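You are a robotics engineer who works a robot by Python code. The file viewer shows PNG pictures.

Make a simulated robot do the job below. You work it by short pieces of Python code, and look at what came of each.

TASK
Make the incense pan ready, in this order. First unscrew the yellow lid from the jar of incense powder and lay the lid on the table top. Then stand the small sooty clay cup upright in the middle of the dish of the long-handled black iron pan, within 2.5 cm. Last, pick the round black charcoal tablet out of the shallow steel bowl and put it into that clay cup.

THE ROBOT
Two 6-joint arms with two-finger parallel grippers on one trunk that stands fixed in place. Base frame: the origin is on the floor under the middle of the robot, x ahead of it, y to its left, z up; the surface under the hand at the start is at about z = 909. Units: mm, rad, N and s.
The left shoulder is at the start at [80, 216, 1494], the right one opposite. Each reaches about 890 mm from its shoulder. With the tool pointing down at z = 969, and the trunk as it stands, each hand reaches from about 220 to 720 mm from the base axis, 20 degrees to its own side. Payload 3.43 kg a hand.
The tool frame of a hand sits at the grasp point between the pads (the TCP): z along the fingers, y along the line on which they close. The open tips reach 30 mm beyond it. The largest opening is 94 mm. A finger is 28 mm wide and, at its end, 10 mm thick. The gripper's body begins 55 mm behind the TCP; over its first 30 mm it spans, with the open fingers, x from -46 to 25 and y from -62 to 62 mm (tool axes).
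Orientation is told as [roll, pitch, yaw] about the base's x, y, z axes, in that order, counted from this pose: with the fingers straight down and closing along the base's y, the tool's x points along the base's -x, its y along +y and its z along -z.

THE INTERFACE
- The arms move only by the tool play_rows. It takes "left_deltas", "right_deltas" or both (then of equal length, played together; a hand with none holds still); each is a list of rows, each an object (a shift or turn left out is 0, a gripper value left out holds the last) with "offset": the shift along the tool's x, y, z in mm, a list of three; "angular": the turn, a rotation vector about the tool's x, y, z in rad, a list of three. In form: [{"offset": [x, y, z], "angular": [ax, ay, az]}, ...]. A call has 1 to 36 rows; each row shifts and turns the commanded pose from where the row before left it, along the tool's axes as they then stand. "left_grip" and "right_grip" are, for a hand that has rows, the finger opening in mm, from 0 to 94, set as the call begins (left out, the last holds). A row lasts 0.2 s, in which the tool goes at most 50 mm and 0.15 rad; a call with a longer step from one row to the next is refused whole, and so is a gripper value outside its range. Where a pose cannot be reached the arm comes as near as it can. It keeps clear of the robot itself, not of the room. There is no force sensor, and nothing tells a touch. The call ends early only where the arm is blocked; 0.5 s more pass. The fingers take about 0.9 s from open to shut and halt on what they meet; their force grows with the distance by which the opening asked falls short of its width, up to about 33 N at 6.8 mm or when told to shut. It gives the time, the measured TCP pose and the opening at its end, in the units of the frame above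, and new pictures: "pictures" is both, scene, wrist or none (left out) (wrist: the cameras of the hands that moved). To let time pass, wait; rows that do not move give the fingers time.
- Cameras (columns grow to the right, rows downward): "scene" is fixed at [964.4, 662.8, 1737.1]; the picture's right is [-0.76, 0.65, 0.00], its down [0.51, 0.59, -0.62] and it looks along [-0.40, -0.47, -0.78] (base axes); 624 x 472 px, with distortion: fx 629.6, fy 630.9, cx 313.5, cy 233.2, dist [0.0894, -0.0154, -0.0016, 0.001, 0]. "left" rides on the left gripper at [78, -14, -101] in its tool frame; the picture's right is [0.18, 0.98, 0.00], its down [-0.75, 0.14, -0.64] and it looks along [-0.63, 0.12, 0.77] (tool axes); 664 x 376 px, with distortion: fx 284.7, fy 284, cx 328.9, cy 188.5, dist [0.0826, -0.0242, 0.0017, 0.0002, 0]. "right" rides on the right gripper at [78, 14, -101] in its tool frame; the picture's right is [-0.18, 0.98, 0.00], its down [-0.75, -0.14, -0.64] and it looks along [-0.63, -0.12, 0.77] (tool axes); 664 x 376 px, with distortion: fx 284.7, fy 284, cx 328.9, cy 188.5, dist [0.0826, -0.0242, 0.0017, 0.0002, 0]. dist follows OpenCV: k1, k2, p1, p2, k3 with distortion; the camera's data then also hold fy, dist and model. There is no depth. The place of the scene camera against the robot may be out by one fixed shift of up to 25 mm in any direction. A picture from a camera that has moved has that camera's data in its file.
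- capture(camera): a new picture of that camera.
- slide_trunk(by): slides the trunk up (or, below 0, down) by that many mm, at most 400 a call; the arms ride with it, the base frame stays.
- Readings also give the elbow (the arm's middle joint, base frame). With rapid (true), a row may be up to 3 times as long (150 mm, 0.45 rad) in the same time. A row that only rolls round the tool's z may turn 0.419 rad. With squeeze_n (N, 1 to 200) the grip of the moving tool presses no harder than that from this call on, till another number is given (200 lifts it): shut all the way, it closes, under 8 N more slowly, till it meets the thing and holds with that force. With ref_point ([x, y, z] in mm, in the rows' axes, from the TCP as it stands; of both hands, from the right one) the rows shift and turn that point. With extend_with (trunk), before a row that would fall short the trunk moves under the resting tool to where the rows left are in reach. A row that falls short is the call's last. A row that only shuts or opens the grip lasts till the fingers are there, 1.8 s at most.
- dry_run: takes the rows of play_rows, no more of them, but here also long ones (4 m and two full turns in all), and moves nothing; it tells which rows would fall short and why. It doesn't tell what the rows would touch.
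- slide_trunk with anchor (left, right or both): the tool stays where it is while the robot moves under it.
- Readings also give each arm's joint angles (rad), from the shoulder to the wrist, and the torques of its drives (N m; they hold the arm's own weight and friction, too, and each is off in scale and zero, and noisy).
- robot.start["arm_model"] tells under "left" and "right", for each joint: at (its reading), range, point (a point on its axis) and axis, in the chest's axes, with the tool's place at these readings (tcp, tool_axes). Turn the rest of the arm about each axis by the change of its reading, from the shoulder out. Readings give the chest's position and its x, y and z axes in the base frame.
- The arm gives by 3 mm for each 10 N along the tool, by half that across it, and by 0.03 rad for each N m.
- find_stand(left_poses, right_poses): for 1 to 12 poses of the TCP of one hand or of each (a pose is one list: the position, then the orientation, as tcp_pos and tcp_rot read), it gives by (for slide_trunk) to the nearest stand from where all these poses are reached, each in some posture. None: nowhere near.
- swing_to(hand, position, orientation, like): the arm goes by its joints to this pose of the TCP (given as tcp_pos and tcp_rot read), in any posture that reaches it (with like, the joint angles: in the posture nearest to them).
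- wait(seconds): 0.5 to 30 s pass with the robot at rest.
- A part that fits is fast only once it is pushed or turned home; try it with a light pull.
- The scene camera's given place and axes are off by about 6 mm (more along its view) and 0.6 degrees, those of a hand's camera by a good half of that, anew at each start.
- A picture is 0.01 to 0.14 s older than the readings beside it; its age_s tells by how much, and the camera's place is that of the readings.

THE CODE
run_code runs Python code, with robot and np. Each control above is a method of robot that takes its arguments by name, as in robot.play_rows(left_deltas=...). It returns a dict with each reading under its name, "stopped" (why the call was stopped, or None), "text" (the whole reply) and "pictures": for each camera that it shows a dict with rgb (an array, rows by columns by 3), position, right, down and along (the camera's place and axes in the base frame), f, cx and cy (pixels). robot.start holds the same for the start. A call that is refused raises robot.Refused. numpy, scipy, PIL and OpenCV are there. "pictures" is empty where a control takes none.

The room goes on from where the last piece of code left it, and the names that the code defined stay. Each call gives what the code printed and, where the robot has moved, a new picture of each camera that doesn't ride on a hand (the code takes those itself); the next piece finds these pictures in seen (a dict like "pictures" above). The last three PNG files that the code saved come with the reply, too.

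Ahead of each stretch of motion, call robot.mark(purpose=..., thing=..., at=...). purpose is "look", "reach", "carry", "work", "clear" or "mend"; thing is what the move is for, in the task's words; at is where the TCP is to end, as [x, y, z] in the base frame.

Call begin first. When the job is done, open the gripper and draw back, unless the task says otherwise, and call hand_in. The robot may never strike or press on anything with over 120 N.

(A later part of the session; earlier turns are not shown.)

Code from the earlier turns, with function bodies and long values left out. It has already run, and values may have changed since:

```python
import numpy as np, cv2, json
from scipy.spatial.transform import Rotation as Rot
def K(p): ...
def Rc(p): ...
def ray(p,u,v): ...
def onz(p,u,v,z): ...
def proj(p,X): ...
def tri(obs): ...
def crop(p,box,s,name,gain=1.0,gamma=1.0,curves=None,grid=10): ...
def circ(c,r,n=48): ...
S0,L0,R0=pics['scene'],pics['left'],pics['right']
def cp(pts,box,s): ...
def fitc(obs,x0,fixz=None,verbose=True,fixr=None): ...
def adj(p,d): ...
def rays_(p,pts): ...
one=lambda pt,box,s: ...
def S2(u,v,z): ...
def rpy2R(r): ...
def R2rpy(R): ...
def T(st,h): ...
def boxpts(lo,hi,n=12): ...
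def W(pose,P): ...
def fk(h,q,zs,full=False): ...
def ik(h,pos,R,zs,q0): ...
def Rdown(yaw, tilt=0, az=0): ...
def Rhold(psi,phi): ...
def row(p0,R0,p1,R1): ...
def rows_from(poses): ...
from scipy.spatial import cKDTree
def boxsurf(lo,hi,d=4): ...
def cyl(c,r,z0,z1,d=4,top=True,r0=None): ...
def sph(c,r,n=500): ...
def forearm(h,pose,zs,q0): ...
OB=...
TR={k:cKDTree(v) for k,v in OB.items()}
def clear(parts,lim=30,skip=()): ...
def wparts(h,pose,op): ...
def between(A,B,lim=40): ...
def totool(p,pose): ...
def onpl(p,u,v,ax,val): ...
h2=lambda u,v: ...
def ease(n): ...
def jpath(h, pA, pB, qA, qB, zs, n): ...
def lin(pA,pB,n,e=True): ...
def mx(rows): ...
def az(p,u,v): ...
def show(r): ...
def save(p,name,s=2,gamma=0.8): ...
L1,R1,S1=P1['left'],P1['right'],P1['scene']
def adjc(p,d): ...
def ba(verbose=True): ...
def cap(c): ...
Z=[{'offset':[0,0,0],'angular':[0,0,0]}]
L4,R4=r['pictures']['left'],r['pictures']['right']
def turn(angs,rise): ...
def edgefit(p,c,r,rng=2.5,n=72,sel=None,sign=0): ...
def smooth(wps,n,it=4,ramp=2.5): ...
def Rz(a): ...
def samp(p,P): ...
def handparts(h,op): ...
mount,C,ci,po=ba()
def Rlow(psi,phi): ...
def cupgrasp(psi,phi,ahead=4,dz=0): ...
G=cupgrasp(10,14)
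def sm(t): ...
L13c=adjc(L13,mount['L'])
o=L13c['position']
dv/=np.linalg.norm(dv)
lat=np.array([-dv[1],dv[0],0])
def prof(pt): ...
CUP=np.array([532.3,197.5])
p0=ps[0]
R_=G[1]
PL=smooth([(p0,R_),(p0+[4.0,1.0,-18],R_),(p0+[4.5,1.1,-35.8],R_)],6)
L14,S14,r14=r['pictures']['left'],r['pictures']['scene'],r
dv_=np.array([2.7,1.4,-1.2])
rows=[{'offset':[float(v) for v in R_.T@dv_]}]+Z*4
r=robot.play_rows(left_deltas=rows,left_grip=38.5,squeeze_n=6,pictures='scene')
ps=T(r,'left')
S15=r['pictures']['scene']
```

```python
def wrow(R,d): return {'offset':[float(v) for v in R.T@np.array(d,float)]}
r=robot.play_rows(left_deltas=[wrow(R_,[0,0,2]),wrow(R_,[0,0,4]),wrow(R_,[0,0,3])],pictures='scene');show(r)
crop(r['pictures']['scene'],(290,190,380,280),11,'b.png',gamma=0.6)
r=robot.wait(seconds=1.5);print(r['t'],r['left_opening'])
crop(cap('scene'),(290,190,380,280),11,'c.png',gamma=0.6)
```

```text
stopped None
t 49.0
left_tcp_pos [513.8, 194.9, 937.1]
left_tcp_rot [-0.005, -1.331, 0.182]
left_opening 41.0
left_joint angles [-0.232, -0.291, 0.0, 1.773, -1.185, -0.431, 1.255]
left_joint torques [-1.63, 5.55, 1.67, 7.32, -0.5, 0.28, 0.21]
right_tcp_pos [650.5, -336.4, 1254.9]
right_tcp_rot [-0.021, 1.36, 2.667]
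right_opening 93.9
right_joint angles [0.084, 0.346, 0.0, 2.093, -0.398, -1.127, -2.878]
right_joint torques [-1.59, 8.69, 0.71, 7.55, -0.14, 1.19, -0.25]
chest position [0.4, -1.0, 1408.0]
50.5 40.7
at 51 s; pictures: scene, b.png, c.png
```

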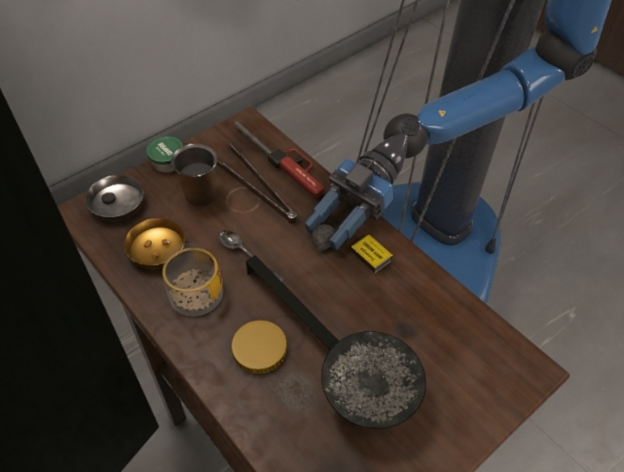

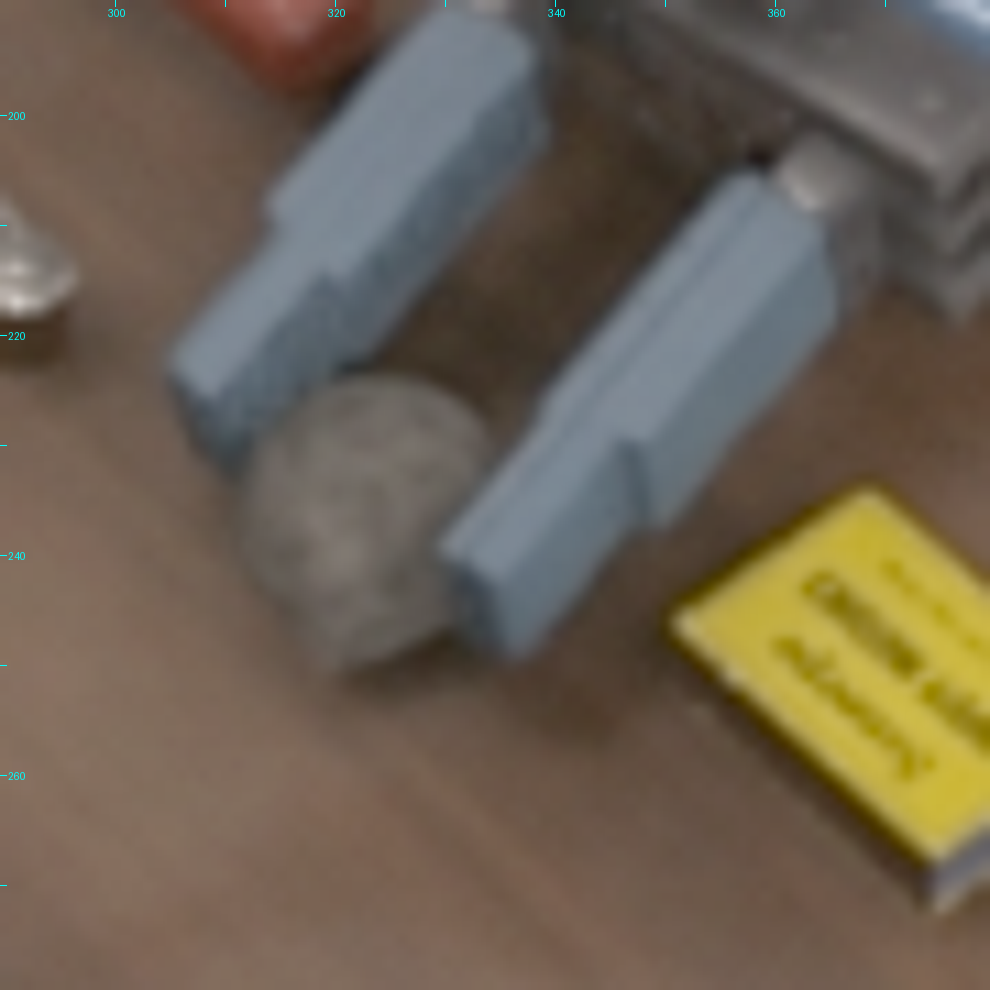

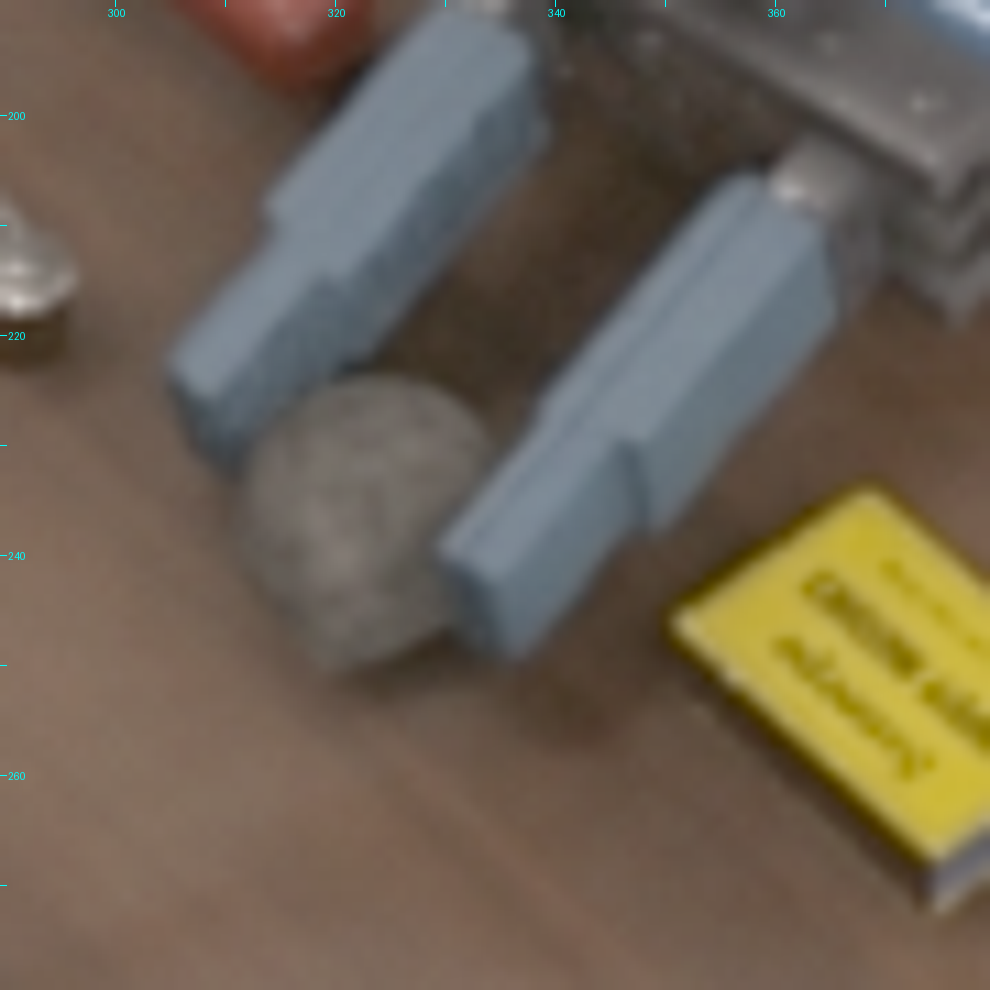

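```python
PAN=np.array([659.,442.3])
def dishz(rr): return 945+19*(np.minimum(rr,69)/69)**2
OB['pan']=np.vstack([circ([*PAN,dishz(rr)],rr,int(3*rr)+1) for rr in np.arange(0,69.1,1.5)]+[boxsurf([590,432,909],[728,452,940])]);TR['pan']=cKDTree(OB['pan'])
cupT=np.array([16.1,0,23.3]);oT=np.array([.97,0,.242])
cuppts=np.vstack([cupT-oT*h_+rr*(np.cos(t)*np.array([0,1,0])+np.sin(t)*np.array([-.242,0,.97])) for h_,rr in ((0,22),(6,20.3),(12,19),(16,16),(19,12)) for t in np.linspace(0,6.28,30)])
def release(psi,phi,zc=951.5):
    R=Rhold(psi,phi); com=cupT-10*oT; p=np.r_[PAN,0]-R@com; p[2]=zc-(R@np.array([-13.5,0,29.5]))[2]; return p,R
for psi in (8,12,16):
    g=release(psi,16);B=wparts('left',g,54);B['cup']=W(g,cuppts);B['fore'],q,e=forearm('left',g,1408,[.4,0,0,1.3,.5,-.4,2.6]);print(psi,np.round(g[0],1),np.round(q,2),round(e,1),clear(B,25))
REL=release(13,16)
pA=(np.array([513.8,194.9,937.1]),R_);qA=np.array(r['left_joint angles'])
top=(REL[0]+[-4,-1,24],REL[1])
n=30
PL=[]
for i in range(n+1):
    s=sm((i-4)/24); u=sm((i-7)/20)
    sr=np.interp(i,np.arange(4,30),ease(25))
    psi=10+3*s;phi=14+2*s+10*np.sin(np.pi*s)
    R=Rlow(psi,phi)@Rot.from_rotvec([0,0,-np.pi*sr]).as_matrix()
    p=pA[0]+(np.r_[top[0][:2],pA[0][2]]-pA[0])*u
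    p[2]+=(1018-pA[0][2])*sm(i/9)-(1018-top[0][2])*sm((i-23)/7)
    PL.append((p,R))
q=qA
for a in PL:
    B=wparts('left',a,42);B['cup']=W(a,cuppts);B['fore'],q,e=forearm('left',a,1408,q);print(np.round(a[0]),np.round(q,2),round(e,1),clear(B,20))
rl=rows_from(PL);print(mx(rl));print(robot.dry_run(left_deltas=rl)['text'])
```

```text
8 [637.4 439.3 972.6] [ 0.5   0.16  0.    1.45  0.84 -0.47  2.26] 0.0 {'fing-handle': 24.9, 'fing-pan': 1.6, 'body-pan': 12.1, 'cup-pan': 14.1}
12 [637.6 437.8 972.6] [ 0.46  0.14  0.    1.46  0.66 -0.4   2.45] 0.0 {'fing-handle': 22.7, 'fing-pan': 1.4, 'body-pan': 12.1, 'cup-pan': 14.1}
16 [638.  436.3 972.6] [ 0.43  0.13  0.    1.47  0.42 -0.35  2.7 ] 0.0 {'fing-handle': 21.0, 'fing-pan': 1.5, 'body-pan': 12.1, 'cup-pan': 14.1}
[514. 195. 937.] [-0.23 -0.3   0.    1.78 -1.16 -0.43  1.23] 0.0 {'fing-table': 8.3, 'fing-match': 12.2, 'body-lighter': 10.8, 'cam-table': 10.0, 'cup-table': 6.8}
[514. 195. 940.] [-0.23 -0.3   0.    1.79 -1.14 -0.43  1.21] 0.0 {'fing-table': 11.1, 'fing-match': 12.3, 'body-lighter': 11.8, 'cam-table': 9.9, 'cup-table': 9.6}
[514. 195. 947.] [-0.23 -0.3   0.    1.82 -1.1  -0.44  1.16] 0.0 {'fing-table': 18.6, 'fing-match': 15.0, 'body-lighter': 16.1, 'cam-table': 9.9, 'cup-table': 17.0}
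[514. 195. 958.] [-0.23 -0.3   0.    1.85 -1.04 -0.46  1.09] 0.0 {'cam-table': 11.1}
[514. 195. 971.] [-0.23 -0.31  0.    1.9  -0.97 -0.48  1.02] 0.0 {'cam-table': 14.2}
[514. 195. 984.] [-0.23 -0.31  0.    1.94 -0.9  -0.5   0.97] 0.0 {'cam-table': 17.2}
[514. 195. 997.] [-0.23 -0.31  0.    1.99 -0.83 -0.54  0.97] 0.0 {}
[ 514.  195. 1008.] [-0.23 -0.31  0.    2.03 -0.76 -0.58  1.04] 0.0 {}
[ 515.  197. 1015.] [-0.22 -0.3   0.    2.06 -0.7  -0.61  1.11] 0.0 {}
[ 517.  202. 1018.] [-0.2  -0.29  0.    2.07 -0.63 -0.64  1.18] 0.0 {}
[ 521.  210. 1018.] [-0.16 -0.28  0.    2.08 -0.55 -0.65  1.24] 0.0 {}
[ 526.  220. 1018.] [-0.12 -0.26  0.    2.08 -0.47 -0.67  1.29] 0.0 {}
[ 533.  233. 1018.] [-0.07 -0.24  0.    2.08 -0.38 -0.69  1.34] 0.0 {}
[ 540.  247. 1018.] [-0.01 -0.22  0.    2.07 -0.29 -0.71  1.39] 0.0 {}
[ 548.  263. 1018.] [ 0.04 -0.19  0.    2.05 -0.21 -0.73  1.44] 0.0 {}
[ 556.  280. 1018.] [ 0.1  -0.16  0.    2.03 -0.14 -0.74  1.51] 0.0 {}
[ 565.  298. 1018.] [ 0.15 -0.13  0.    2.   -0.07 -0.74  1.57] 0.0 {}
[ 574.  316. 1018.] [ 0.2  -0.09  0.    1.97 -0.01 -0.74  1.65] 0.0 {}
[ 583.  334. 1018.] [ 0.25 -0.06  0.    1.93  0.05 -0.73  1.72] 0.0 {}
[ 592.  351. 1018.] [ 0.29 -0.03  0.    1.89  0.11 -0.71  1.8 ] 0.0 {}
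[ 600.  368. 1018.] [ 0.33  0.    0.    1.85  0.17 -0.68  1.88] 0.0 {}
[ 608.  384. 1018.] [ 0.36  0.03  0.    1.8   0.22 -0.65  1.97] 0.0 {'fing-pan': 12.9}
[ 615.  399. 1018.] [ 0.39  0.06  0.    1.76  0.27 -0.62  2.05] 0.0 {'fing-pan': 18.0}
[ 621.  411. 1018.] [ 0.41  0.08  0.    1.72  0.33 -0.59  2.14] 0.0 {}
[ 626.  422. 1017.] [ 0.43  0.1   0.    1.68  0.38 -0.56  2.23] 0.0 {}
[ 630.  430. 1014.] [ 0.44  0.11  0.    1.64  0.42 -0.53  2.32] 0.0 {}
[ 633.  435. 1010.] [ 0.45  0.12  0.    1.61  0.46 -0.51  2.41] 0.0 {}
[ 634.  436. 1005.] [ 0.46  0.13  0.    1.59  0.49 -0.48  2.52] 0.0 {}
[ 634.  436. 1001.] [ 0.46  0.13  0.    1.57  0.51 -0.47  2.59] 0.0 {}
[634. 436. 998.] [ 0.46  0.13  0.    1.56  0.52 -0.46  2.61] 0.0 {}
[634. 436. 997.] [ 0.46  0.13  0.    1.56  0.52 -0.46  2.6 ] 0.0 {}
(np.float64(20.2), np.float64(0.142))
every row is in reach
at 51 s; pictures: scene
```

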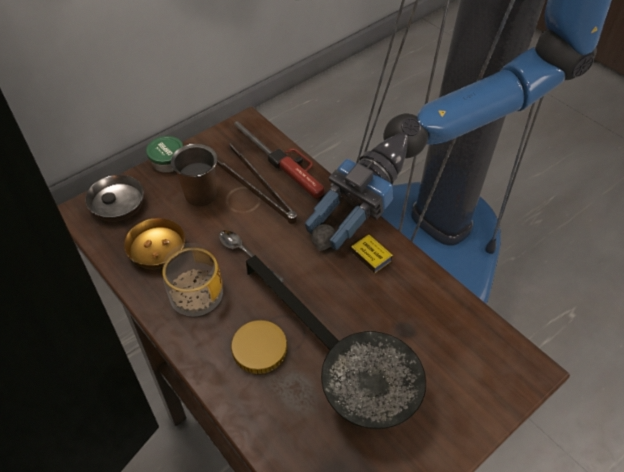

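```python
robot.mark(purpose='carry',thing='small sooty clay cup',at=[float(v) for v in np.round(REL[0])])
r=robot.play_rows(left_deltas=rl,pictures='both');show(r);print(top[0],R2rpy(top[1]))
L16,S16,r16=r['pictures']['left'],r['pictures']['scene'],r
L16c=adjc(L16,mount['L']);S16c=adjc(S16,mount['S'])
cur=[circ([*PAN,963.5],69),circ([*PAN,945],10,16)]
crop(L16c,(150,0,520,260),3,'a.png',gamma=0.7,grid=20,curves=cur)
crop(S16c,(310,310,450,440),8,'b.png',gamma=0.6)
```

```text
stopped None
t 56.8
left_tcp_pos [633.7, 436.5, 994.7]
left_tcp_rot [-0.012, 1.291, -2.932]
left_opening 40.7
left_joint angles [0.456, 0.129, 0.0, 1.557, 0.525, -0.457, 2.594]
left_joint torques [-1.29, 13.74, 1.43, 8.1, 0.18, 1.02, 0.25]
right_tcp_pos [650.7, -336.5, 1254.6]
right_tcp_rot [-0.021, 1.36, 2.669]
right_opening 93.9
right_joint angles [0.086, 0.346, 0.0, 2.093, -0.398, -1.126, -2.878]
right_joint torques [-1.68, 8.75, 0.16, 6.98, -0.13, 1.18, -0.22]
chest position [0.9, -0.3, 1408.3]
[633.72441207 436.3881435  996.60833489] [ 0.          1.29154365 -2.91469985]
at 57 s; pictures: scene, a.png, b.png
```

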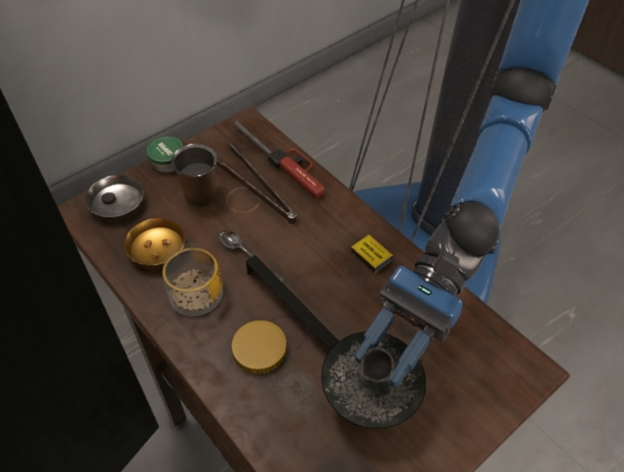

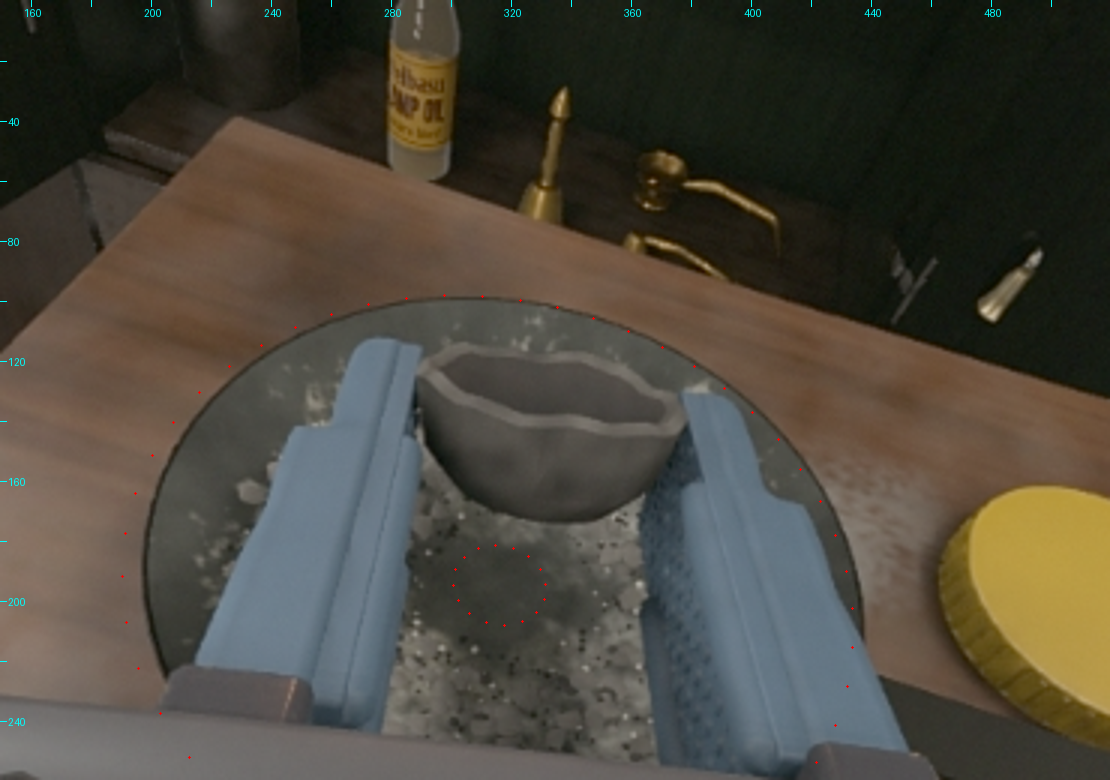

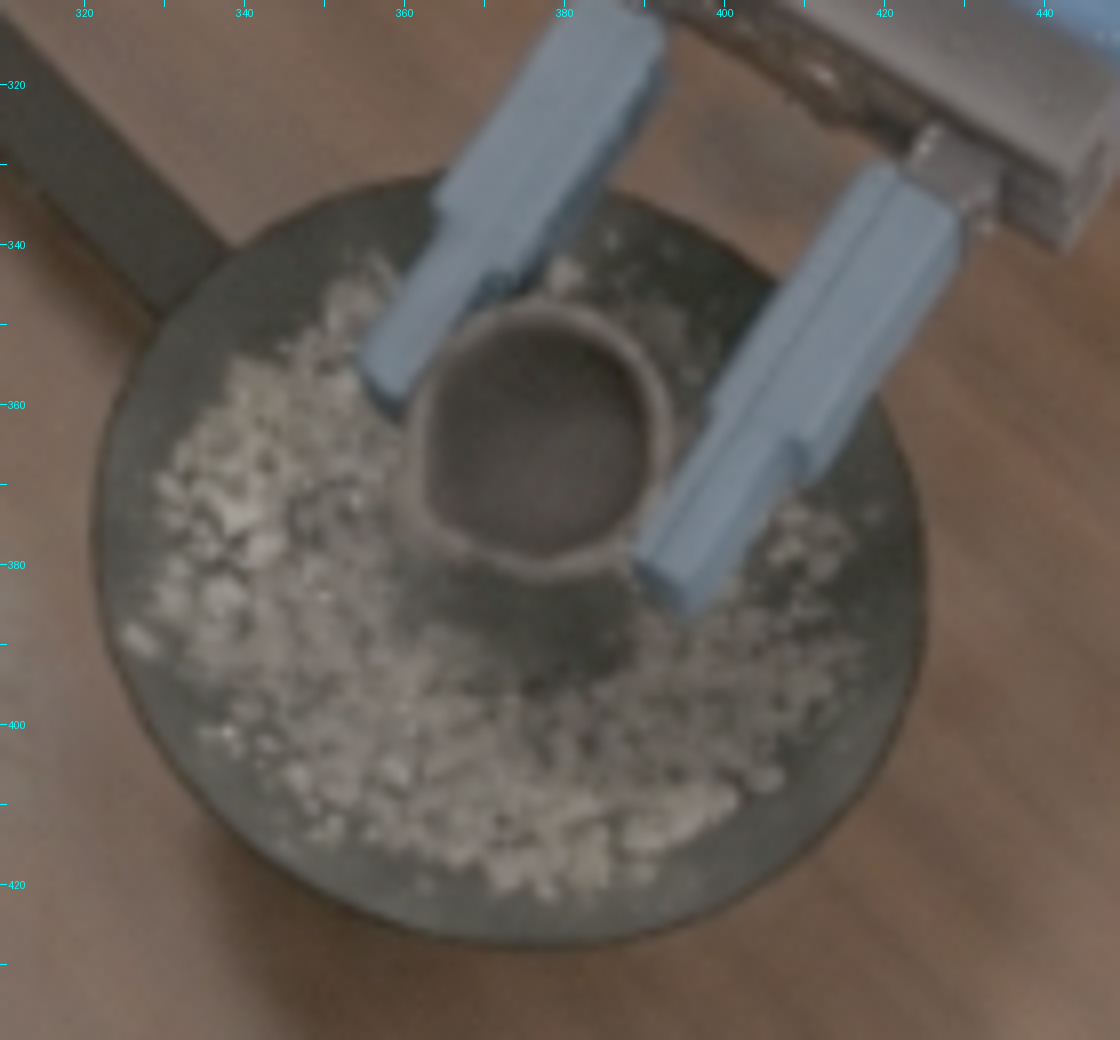

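```python
p16=cp([(145,570),(165,470),(230,385),(340,320),(470,297),(600,318),(720,378),(810,470),(858,580),(150,630)],(150,0),3)
x=fitc([(L16c,p16)],[659,442,963.5,69],fixz=963.5)
PAN=np.array([659.,440.5])
REL=release(13,16,951.0)
p0=T(r,'left')[0]
PL=lin((p0,REL[1]),(REL[0]+[1.5,0.3,0],REL[1]),5)
r=robot.play_rows(left_deltas=rows_from(PL),pictures='both');show(r);print(PL[-1][0])
L17,S17=r['pictures']['left'],r['pictures']['scene']
crop(L17,(150,0,520,260),3,'a.png',gamma=0.7,grid=20)
crop(S17,(310,310,450,440),8,'b.png',gamma=0.6)
```

```text
[660.2 439.7 963.5  68.4] rms 0.24
stopped None
t 58.1
left_tcp_pos [638.9, 435.8, 972.4]
left_tcp_rot [0.015, 1.295, -2.905]
left_opening 40.7
left_joint angles [0.45, 0.143, 0.0, 1.463, 0.621, -0.386, 2.498]
left_joint torques [-1.09, 13.84, 1.39, 7.67, 0.14, 1.01, 0.17]
right_tcp_pos [650.7, -336.5, 1254.6]
right_tcp_rot [-0.021, 1.36, 2.667]
right_opening 93.9
right_joint angles [0.086, 0.346, 0.0, 2.093, -0.398, -1.126, -2.878]
right_joint torques [-2.12, 8.37, 0.32, 7.27, -0.09, 1.17, -0.17]
chest position [0.8, -0.4, 1408.3]
[639.22441207 435.8881435  972.10833489]
at 58 s; pictures: scene, a.png, b.png
```

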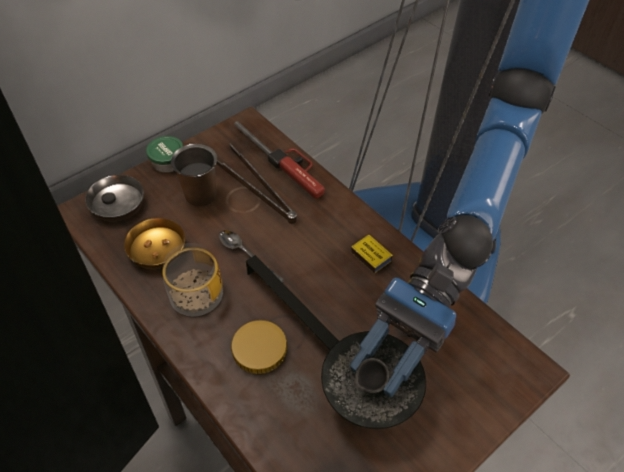

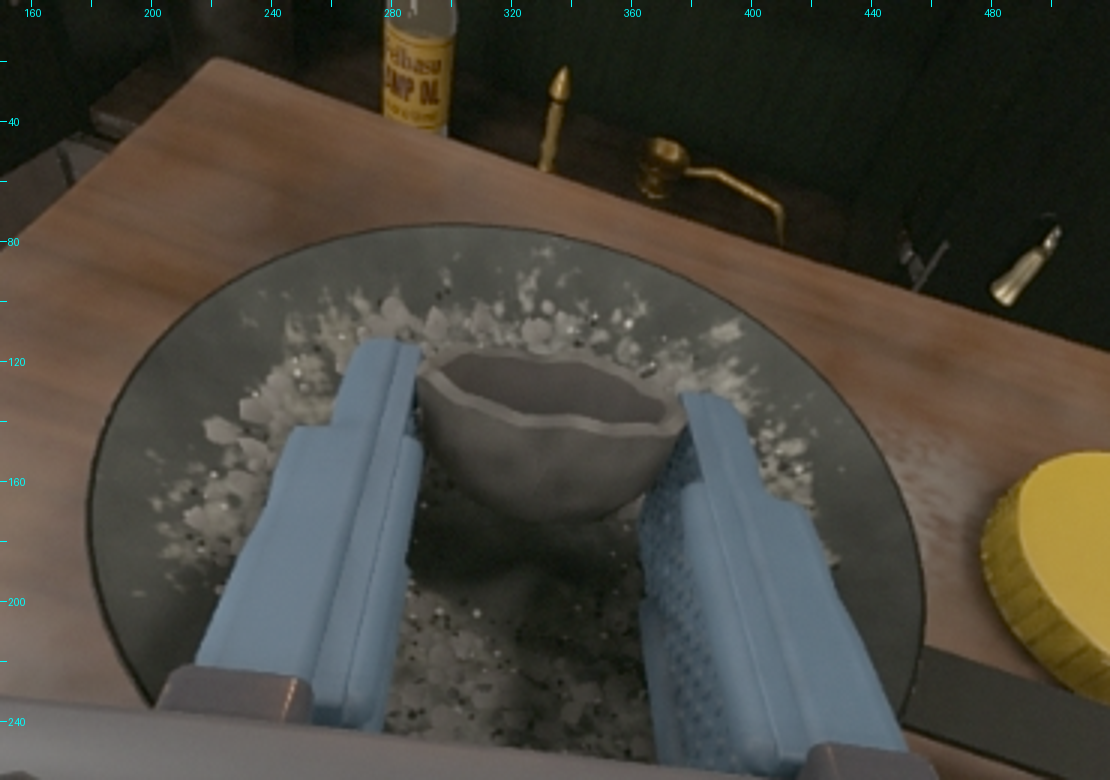

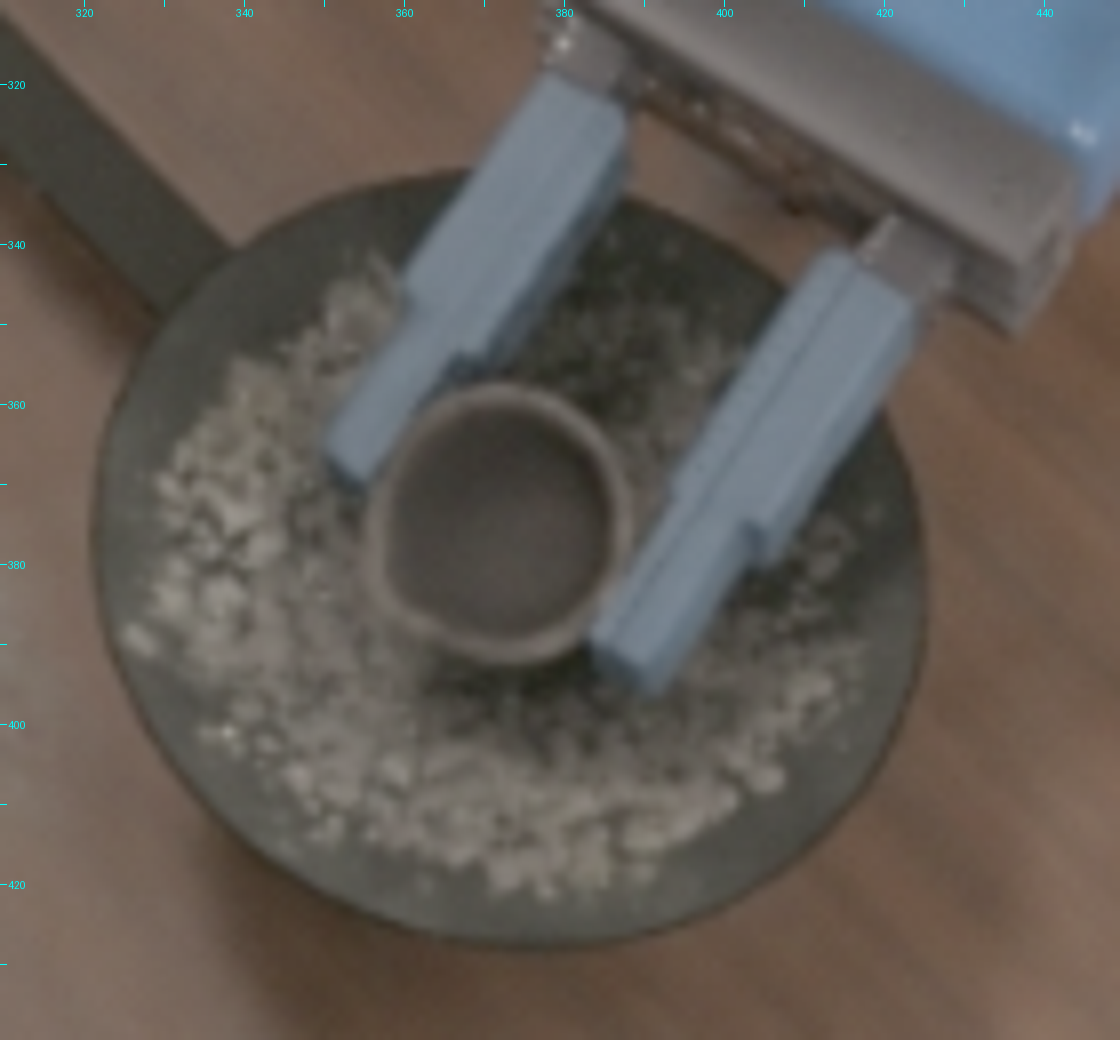

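```python
robot.mark(purpose='clear',thing='small sooty clay cup',at=[639,436,972])
r=robot.play_rows(left_deltas=Z*4,left_grip=49,pictures='both');show(r)
L18,S18,r18=r['pictures']['left'],r['pictures']['scene'],r
crop(L18,(150,0,520,260),3,'a.png',gamma=0.7,grid=20)
crop(S18,(310,310,450,440),8,'b.png',gamma=0.6)
```

```text
stopped None
t 59.5
left_tcp_pos [639.3, 435.7, 972.4]
left_tcp_rot [0.014, 1.293, -2.906]
left_opening 48.7
left_joint angles [0.45, 0.145, 0.0, 1.461, 0.618, -0.386, 2.499]
left_joint torques [-0.79, 12.48, 1.53, 6.17, 0.22, 0.78, 0.34]
right_tcp_pos [650.7, -336.8, 1254.5]
right_tcp_rot [-0.021, 1.36, 2.667]
right_opening 93.9
right_joint angles [0.086, 0.346, 0.0, 2.093, -0.398, -1.126, -2.878]
right_joint torques [-1.94, 8.74, 0.07, 7.22, -0.12, 1.16, -0.27]
chest position [0.8, -0.6, 1408.4]
at 60 s; pictures: scene, a.png, b.png
```

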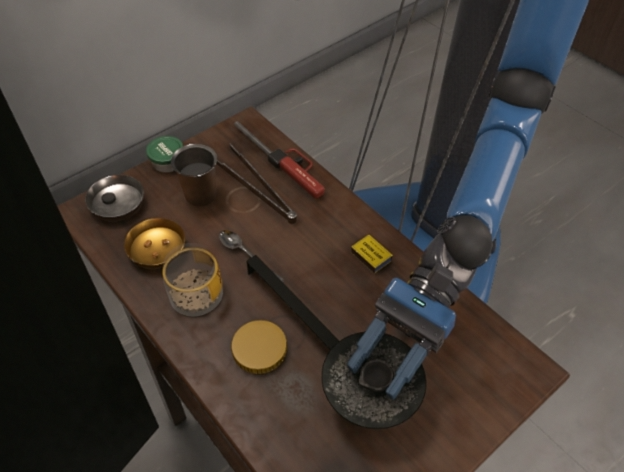

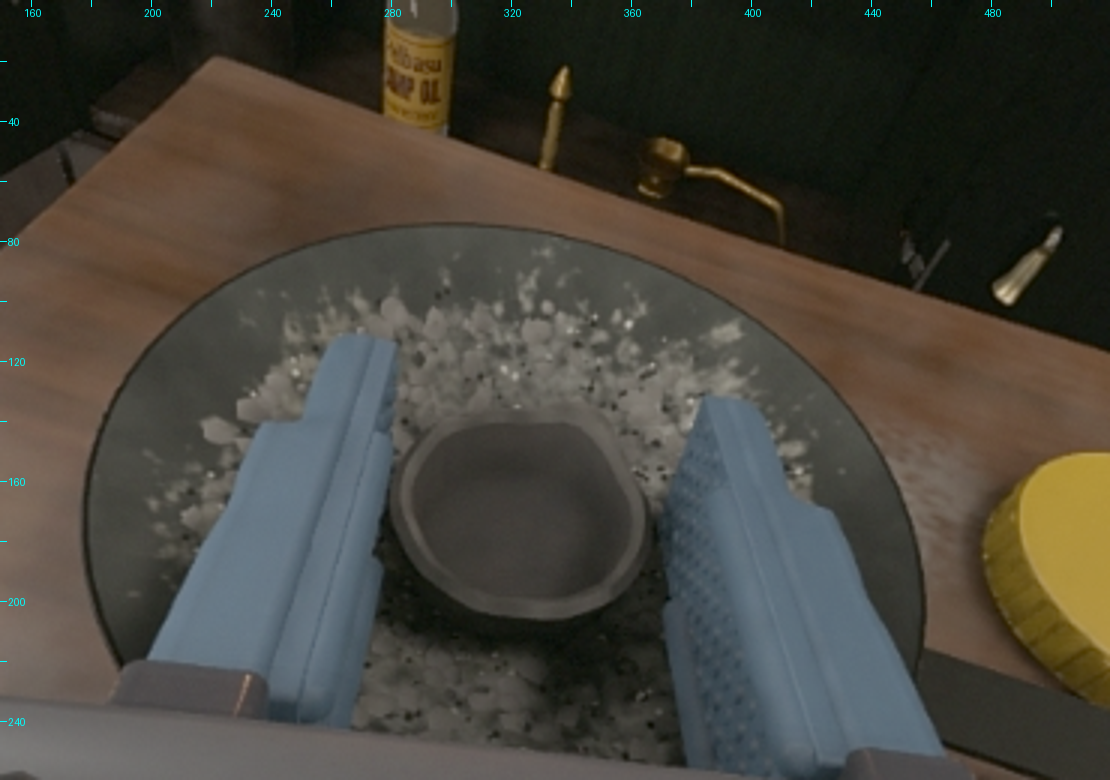

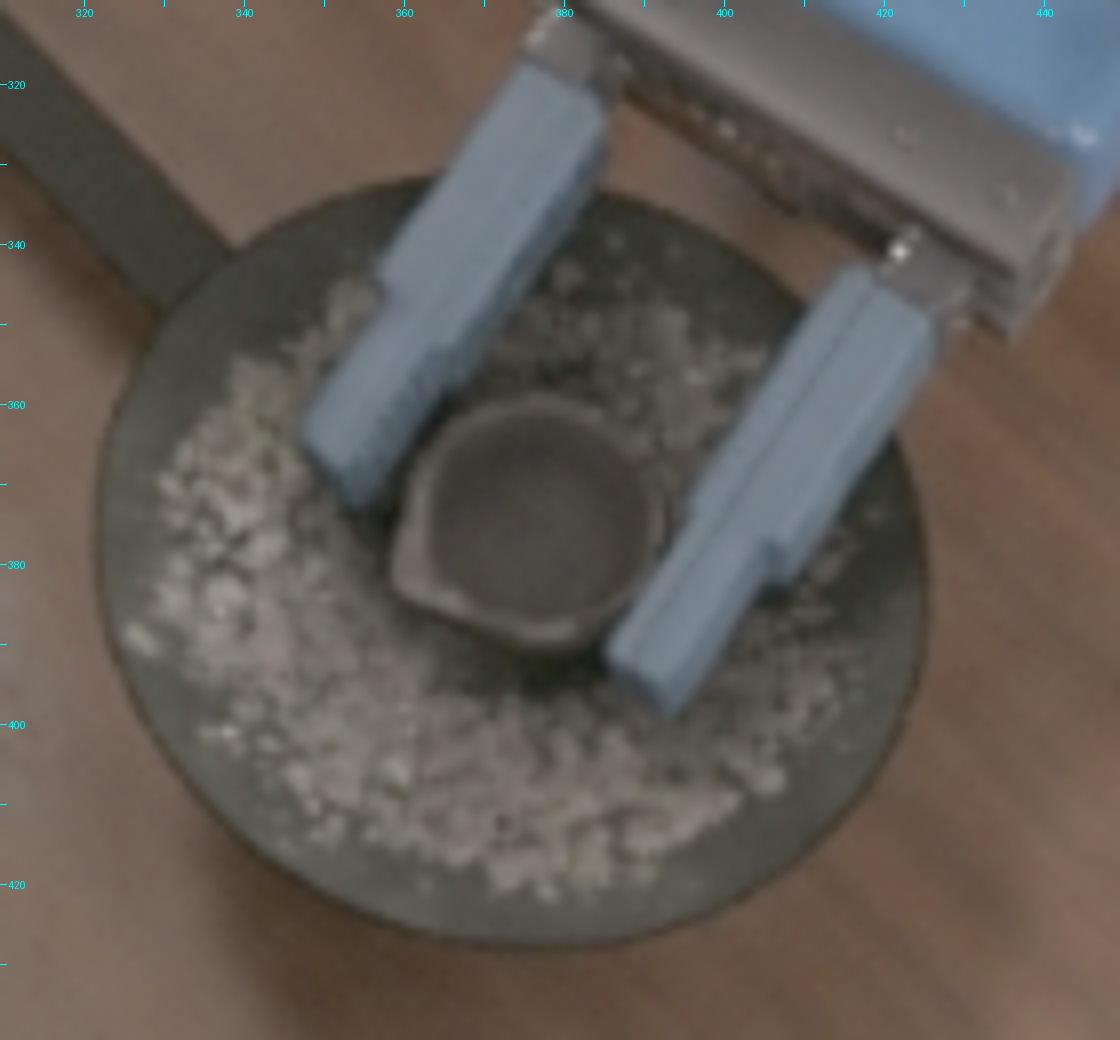

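```python
L18c=adjc(L18,mount['L']);S18c=adjc(S18,mount['S'])
c18=cp([(391,505),(405,455),(455,412),(650,525),(640,570),(600,605),(530,620),(460,603),(410,560)],(150,0),3)
p18=cp([(83,515),(105,410),(180,315),(300,250),(450,223),(600,245),(760,325),(870,440),(925,590),(100,620)],(150,0),3)
cS=cp([(420,445),(470,405),(540,393),(610,415),(655,465),(668,520),(600,630),(545,647),(480,635)],(310,310),8)
pS18=cp([(95,540),(120,400),(230,255),(340,192),(680,215),(790,290),(925,560),(900,730),(770,890),(560,952),(340,900),(160,750)],(310,310),8)
xc=fitc([(L18c,c18),(S18c,cS)],[655,440,963,22]);xp=fitc([(L18c,p18),(S18c,pS18)],[659,440,963,69])
print('cup from pan centre',np.round(np.hypot(*(xc[:2]-xp[:2])),1))
crop(L4,(505,165,660,265),8,'a.png',gamma=0.8)
crop(R0,(288,105,374,182),12,'b.png',gamma=0.8,grid=5)
crop(R1,(555,265,660,376),9,'c.png',gamma=0.8)
```

```text
[653.9 440.8 964.6  22.2] rms 0.58
[659.8 441.  965.   68.1] rms 0.76
cup from pan centre 5.8
at 60 s; pictures: a.png, b.png, c.png
```

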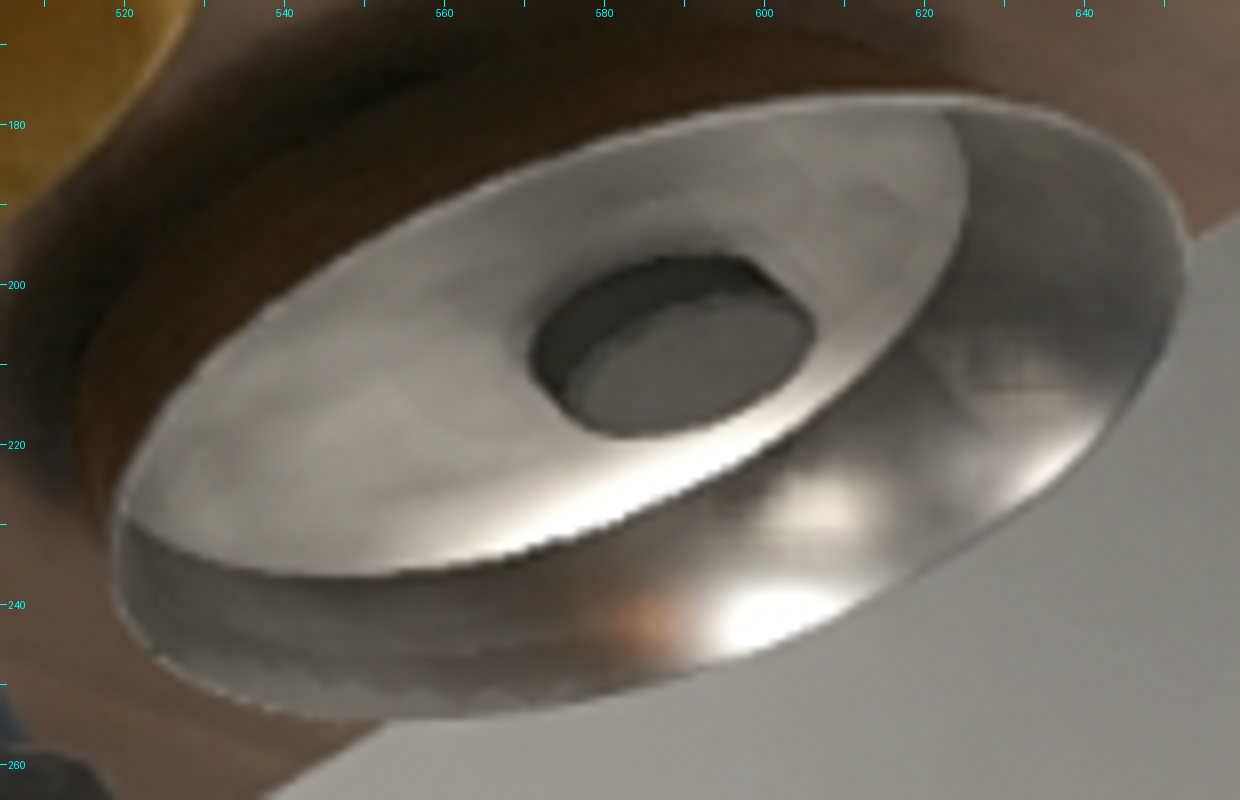

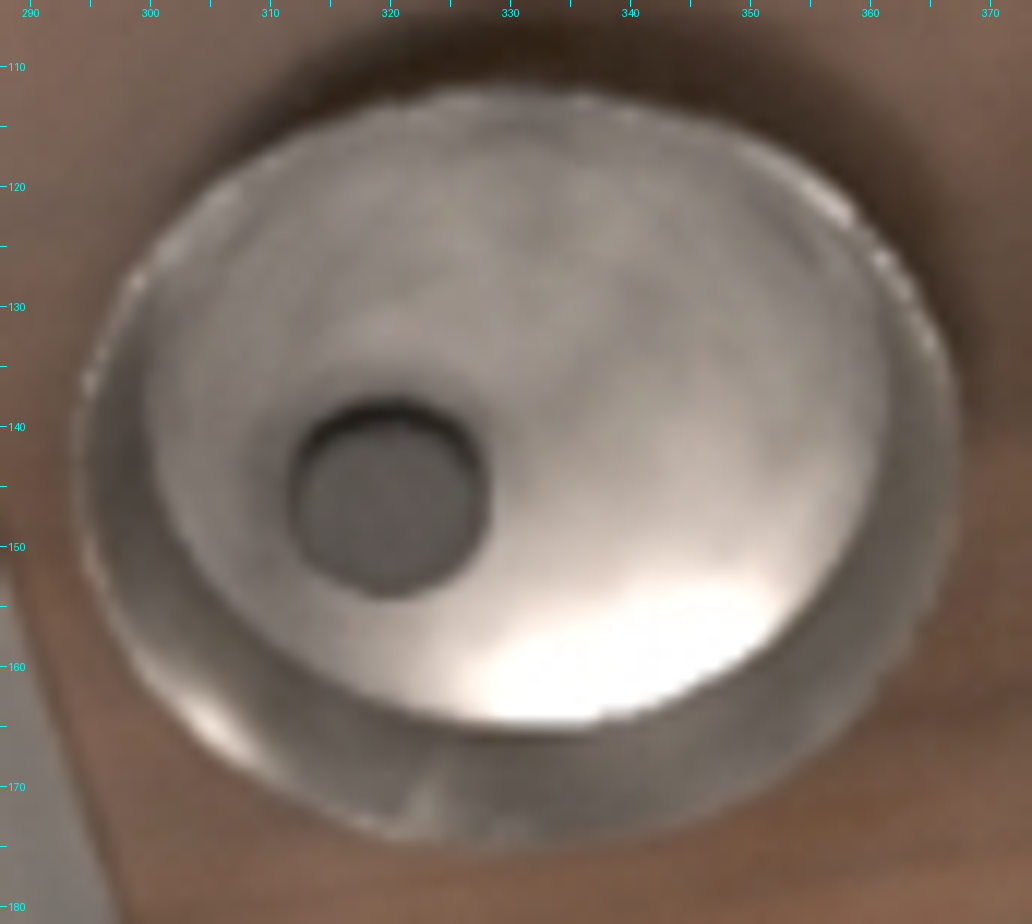

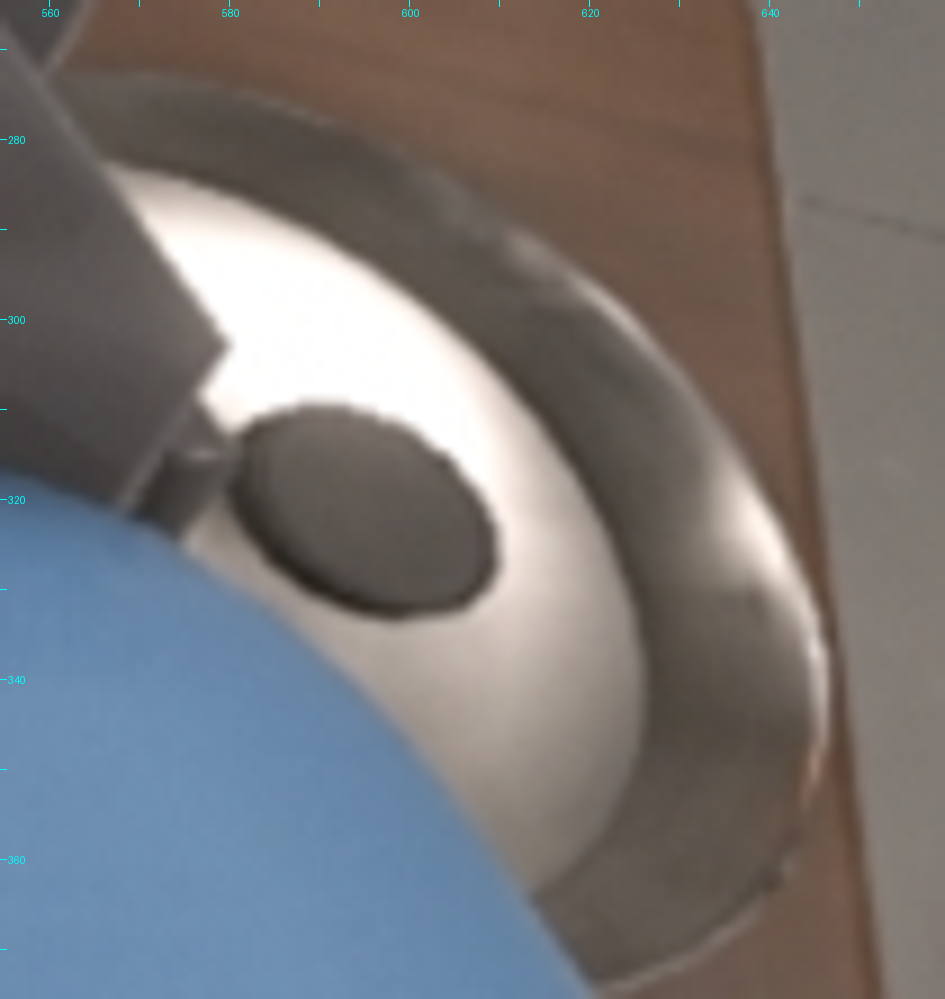

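```python
L4c=adjc(L4,mount['L']);bA,bB,bC=(505,165),(288,105),(555,265)
fl=fitc([(L4c,cp([(135,522),(220,562),(350,576),(520,553),(700,484),(850,380),(945,270),(969,180),(948,120)],bA,8)),(C['R'],cp([(145,400),(160,500),(230,610),(370,705),(530,732),(680,700),(810,600),(875,480),(888,380)],bB,12)),(C['R1'],cp([(105,163),(250,200),(400,285),(530,410),(620,560),(648,690),(615,815),(540,888)],bC,9))],[751,-87,911,40])
rim=fitc([(L4c,cp([(112,560),(160,420),(330,260),(600,140),(880,91),(1080,122),(1187,250),(1110,430),(900,580),(680,680),(420,720),(200,688)],bA,8)),(C['R'],cp([(72,480),(110,310),(260,160),(510,85),(780,145),(930,310),(960,460),(880,690),(700,825),(500,853),(280,790),(130,660)],bB,12))],[751,-87,930,47])
tt=fitc([(L4c,cp([(567,400),(590,350),(680,302),(760,290),(817,330),(790,380),(710,423),(620,439),(580,428)],bA,8)),(C['R'],cp([(290,510),(310,450),(390,420),(470,455),(490,520),(455,578),(390,600),(320,572)],bB,12)),(C['R1'],cp([(240,450),(270,415),(330,402),(410,425),(475,485),(499,550),(475,595)],bC,9))],[757,-103,917,11])
tb=fitc([(L4c,cp([(528,365),(545,315),(610,272),(690,254),(750,258)],bA,8))],[757,-103,911,11],fixr=tt[3])
for z in (909,910,911,912): fitc([(L4c,cp([(528,365),(545,315),(610,272),(690,254),(750,258)],bA,8))],[757,-103,911,11],fixr=tt[3],fixz=z)
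```

```text
[751.4 -86.2 916.9  40.6] rms 0.47
[751.  -86.4 933.2  47.4] rms 0.58
[ 757.6 -101.6  920.4   11.4] rms 0.65
[ 757.  -106.2  911.    11.4] rms 0.25
[ 756.4 -109.   909.    11.4] rms 0.25
[ 756.7 -107.6  910.    11.4] rms 0.25
[ 757.  -106.2  911.    11.4] rms 0.25
[ 757.3 -104.8  912.    11.4] rms 0.25
at 60 s; pictures: none, as the robot has not moved
```

```python
SB=np.array([751.,-86.7]);TAB=np.array([757.4,-102.3]);ZF=913.5
OB['steel']=cyl(SB,47,915,932,1.5,top=False,r0=40.3)
OB['tumbler']=cyl([630,-17],40,909,995,r0=30);OB['green']=cyl([636,-111],35,909,960)
for k in OB: TR[k]=cKDTree(OB[k])
CU=np.array([-13,0,29.5])
def tabgrasp(psi,phi,ahead=0,dz=0.8):
    R=Rhold(psi,phi);s=np.radians(psi); return (np.r_[TAB+ahead*np.array([np.cos(s),np.sin(s)]),ZF+dz]-R@CU,R)
for psi in (-45,-55,-65):
    for phi in (42,46,50,55):
        g=tabgrasp(psi,phi,-1 if phi>48 else 0);B=wparts('left',g,32)
        zmax=None
        for zs in range(1408,1150,-10):
            q,e=ik('left',*g,zs,[-.4,.8,0,.9,.6,-1,2.5])
            if e<.1 and q[3]>0.55: zmax=zs;break
        B['fore']=forearm('left',g,zmax or 1200,q)[0]
        print(psi,phi,zmax,np.round(q,2),clear(B,30,('table',)))
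```

```text
-45 42 1398 [-0.34  0.82  0.    0.57  0.54 -0.67  2.4 ] {'fing-green': 29.9, 'fing-steel': 1.7, 'body-tumbler': 1.8, 'body-green': 10.5, 'body-steel': 26.2, 'wrist-tumbler': 0.6}
-45 46 1388 [-0.35  0.85  0.    0.56  0.44 -0.75  2.49] {'fing-steel': 0.7, 'body-tumbler': 4.5, 'body-green': 14.2, 'body-steel': 28.3, 'wrist-tumbler': 3.4}
-45 50 1368 [-0.36  0.88  0.    0.61  0.36 -0.87  2.57] {'fing-steel': 0.8, 'body-tumbler': 7.1, 'body-green': 18.4, 'wrist-tumbler': 11.9}
-45 55 1348 [-0.37  0.95  0.    0.57  0.28 -0.97  2.63] {'fing-steel': 0.6, 'body-tumbler': 13.1, 'body-green': 23.9, 'wrist-tumbler': 23.7}
-55 42 1368 [-0.3   0.87  0.    0.57  0.66 -0.83  2.18] {'fing-steel': 2.6, 'body-tumbler': 0.6, 'body-green': 20.5, 'body-brass': 25.3, 'body-steel': 25.5, 'wrist-tumbler': 2.7}
-55 46 1358 [-0.31  0.9   0.    0.56  0.57 -0.89  2.27] {'fing-steel': 1.1, 'body-tumbler': 6.3, 'body-green': 22.0, 'body-steel': 27.7, 'wrist-tumbler': 10.2}
-55 50 1338 [-0.33  0.93  0.    0.61  0.47 -0.99  2.36] {'fing-steel': 0.7, 'body-tumbler': 14.5, 'body-green': 24.4, 'wrist-tumbler': 17.6}
-55 55 1318 [-0.34  1.    0.    0.56  0.39 -1.08  2.42] {'fing-steel': 0.4, 'body-tumbler': 18.9, 'body-green': 28.0, 'wrist-tumbler': 28.2}
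-65 42 1318 [-0.27  0.94  0.    0.58  0.72 -1.03  2.05] {'fing-steel': 3.9, 'body-tumbler': 1.1, 'body-brass': 19.0, 'body-steel': 25.2, 'wrist-tumbler': 14.5}
-65 46 1308 [-0.28  0.97  0.    0.58  0.63 -1.08  2.12] {'fing-steel': 2.5, 'body-tumbler': 5.3, 'body-brass': 25.1, 'body-steel': 27.4, 'wrist-tumbler': 20.2}
-65 50 1298 [-0.3   1.01  0.    0.56  0.56 -1.13  2.18] {'fing-steel': 1.8, 'body-tumbler': 12.2, 'wrist-tumbler': 26.3}
-65 55 1268 [-0.32  1.08  0.    0.55  0.46 -1.23  2.26] {'fing-steel': 0.3, 'body-tumbler': 21.7}
at 60 s; pictures: none, as the robot has not moved
```

```python
for psi in (-68,-72,-76,-80):
    for phi in (42,45,48):
        g=tabgrasp(psi,phi,-1);B=wparts('left',g,30)
        zmax=None
        for zs in range(1350,1100,-10):
            q,e=ik('left',*g,zs,[-.4,.8,0,.9,.6,-1,2.2])
            if e<.1 and q[3]>0.58: zmax=zs;break
        B['fore']=forearm('left',g,zmax or 1200,q)[0]
        print(psi,phi,zmax,np.round(q,2),clear(B,25,('table',)))
```

```text
-68 42 1300 [-0.26  0.96  0.    0.59  0.73 -1.1   2.02] {'fing-steel': 5.6, 'body-tumbler': 0.8, 'body-brass': 17.8, 'wrist-tumbler': 18.2}
-68 45 1290 [-0.27  0.99  0.    0.6   0.67 -1.14  2.08] {'fing-steel': 4.6, 'body-tumbler': 4.4, 'body-brass': 22.4, 'wrist-tumbler': 22.0}
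-68 48 1280 [-0.28  1.02  0.    0.59  0.61 -1.18  2.12] {'fing-steel': 3.4, 'body-tumbler': 9.4}
-72 42 1270 [-0.25  1.01  0.    0.59  0.75 -1.18  1.99] {'fing-steel': 4.9, 'body-tumbler': 5.4, 'body-brass': 17.2, 'wrist-tumbler': 24.2}
-72 45 1260 [-0.26  1.04  0.    0.59  0.68 -1.22  2.04] {'fing-steel': 4.0, 'body-tumbler': 8.3, 'body-brass': 21.9}
-72 48 1250 [-0.27  1.07  0.    0.58  0.63 -1.26  2.08] {'fing-steel': 2.9, 'body-tumbler': 12.3}
-76 42 1230 [-0.24  1.07  0.    0.59  0.76 -1.28  1.98] {'fing-steel': 4.4, 'body-tumbler': 12.3, 'body-brass': 17.1}
-76 45 1220 [-0.25  1.1   0.    0.59  0.7  -1.32  2.02] {'fing-steel': 3.3, 'body-tumbler': 13.7, 'body-brass': 21.7}
-76 48 1200 [-0.26  1.14  0.    0.6   0.64 -1.37  2.07] {'fing-steel': 2.3, 'body-tumbler': 16.3}
-80 42 1170 [-0.23  1.16  0.    0.6   0.76 -1.4   1.99] {'fing-steel': 3.8, 'body-tumbler': 19.7, 'body-brass': 17.1}
-80 45 1150 [-0.24  1.2   0.    0.59  0.71 -1.45  2.03] {'fing-steel': 2.8, 'body-tumbler': 20.0, 'body-brass': 21.8}
-80 48 None [-0.26  1.28  0.    0.57  0.65 -1.51  2.08] {'fing-steel': 1.9, 'body-tumbler': 21.4}
at 60 s; pictures: none, as the robot has not moved
```

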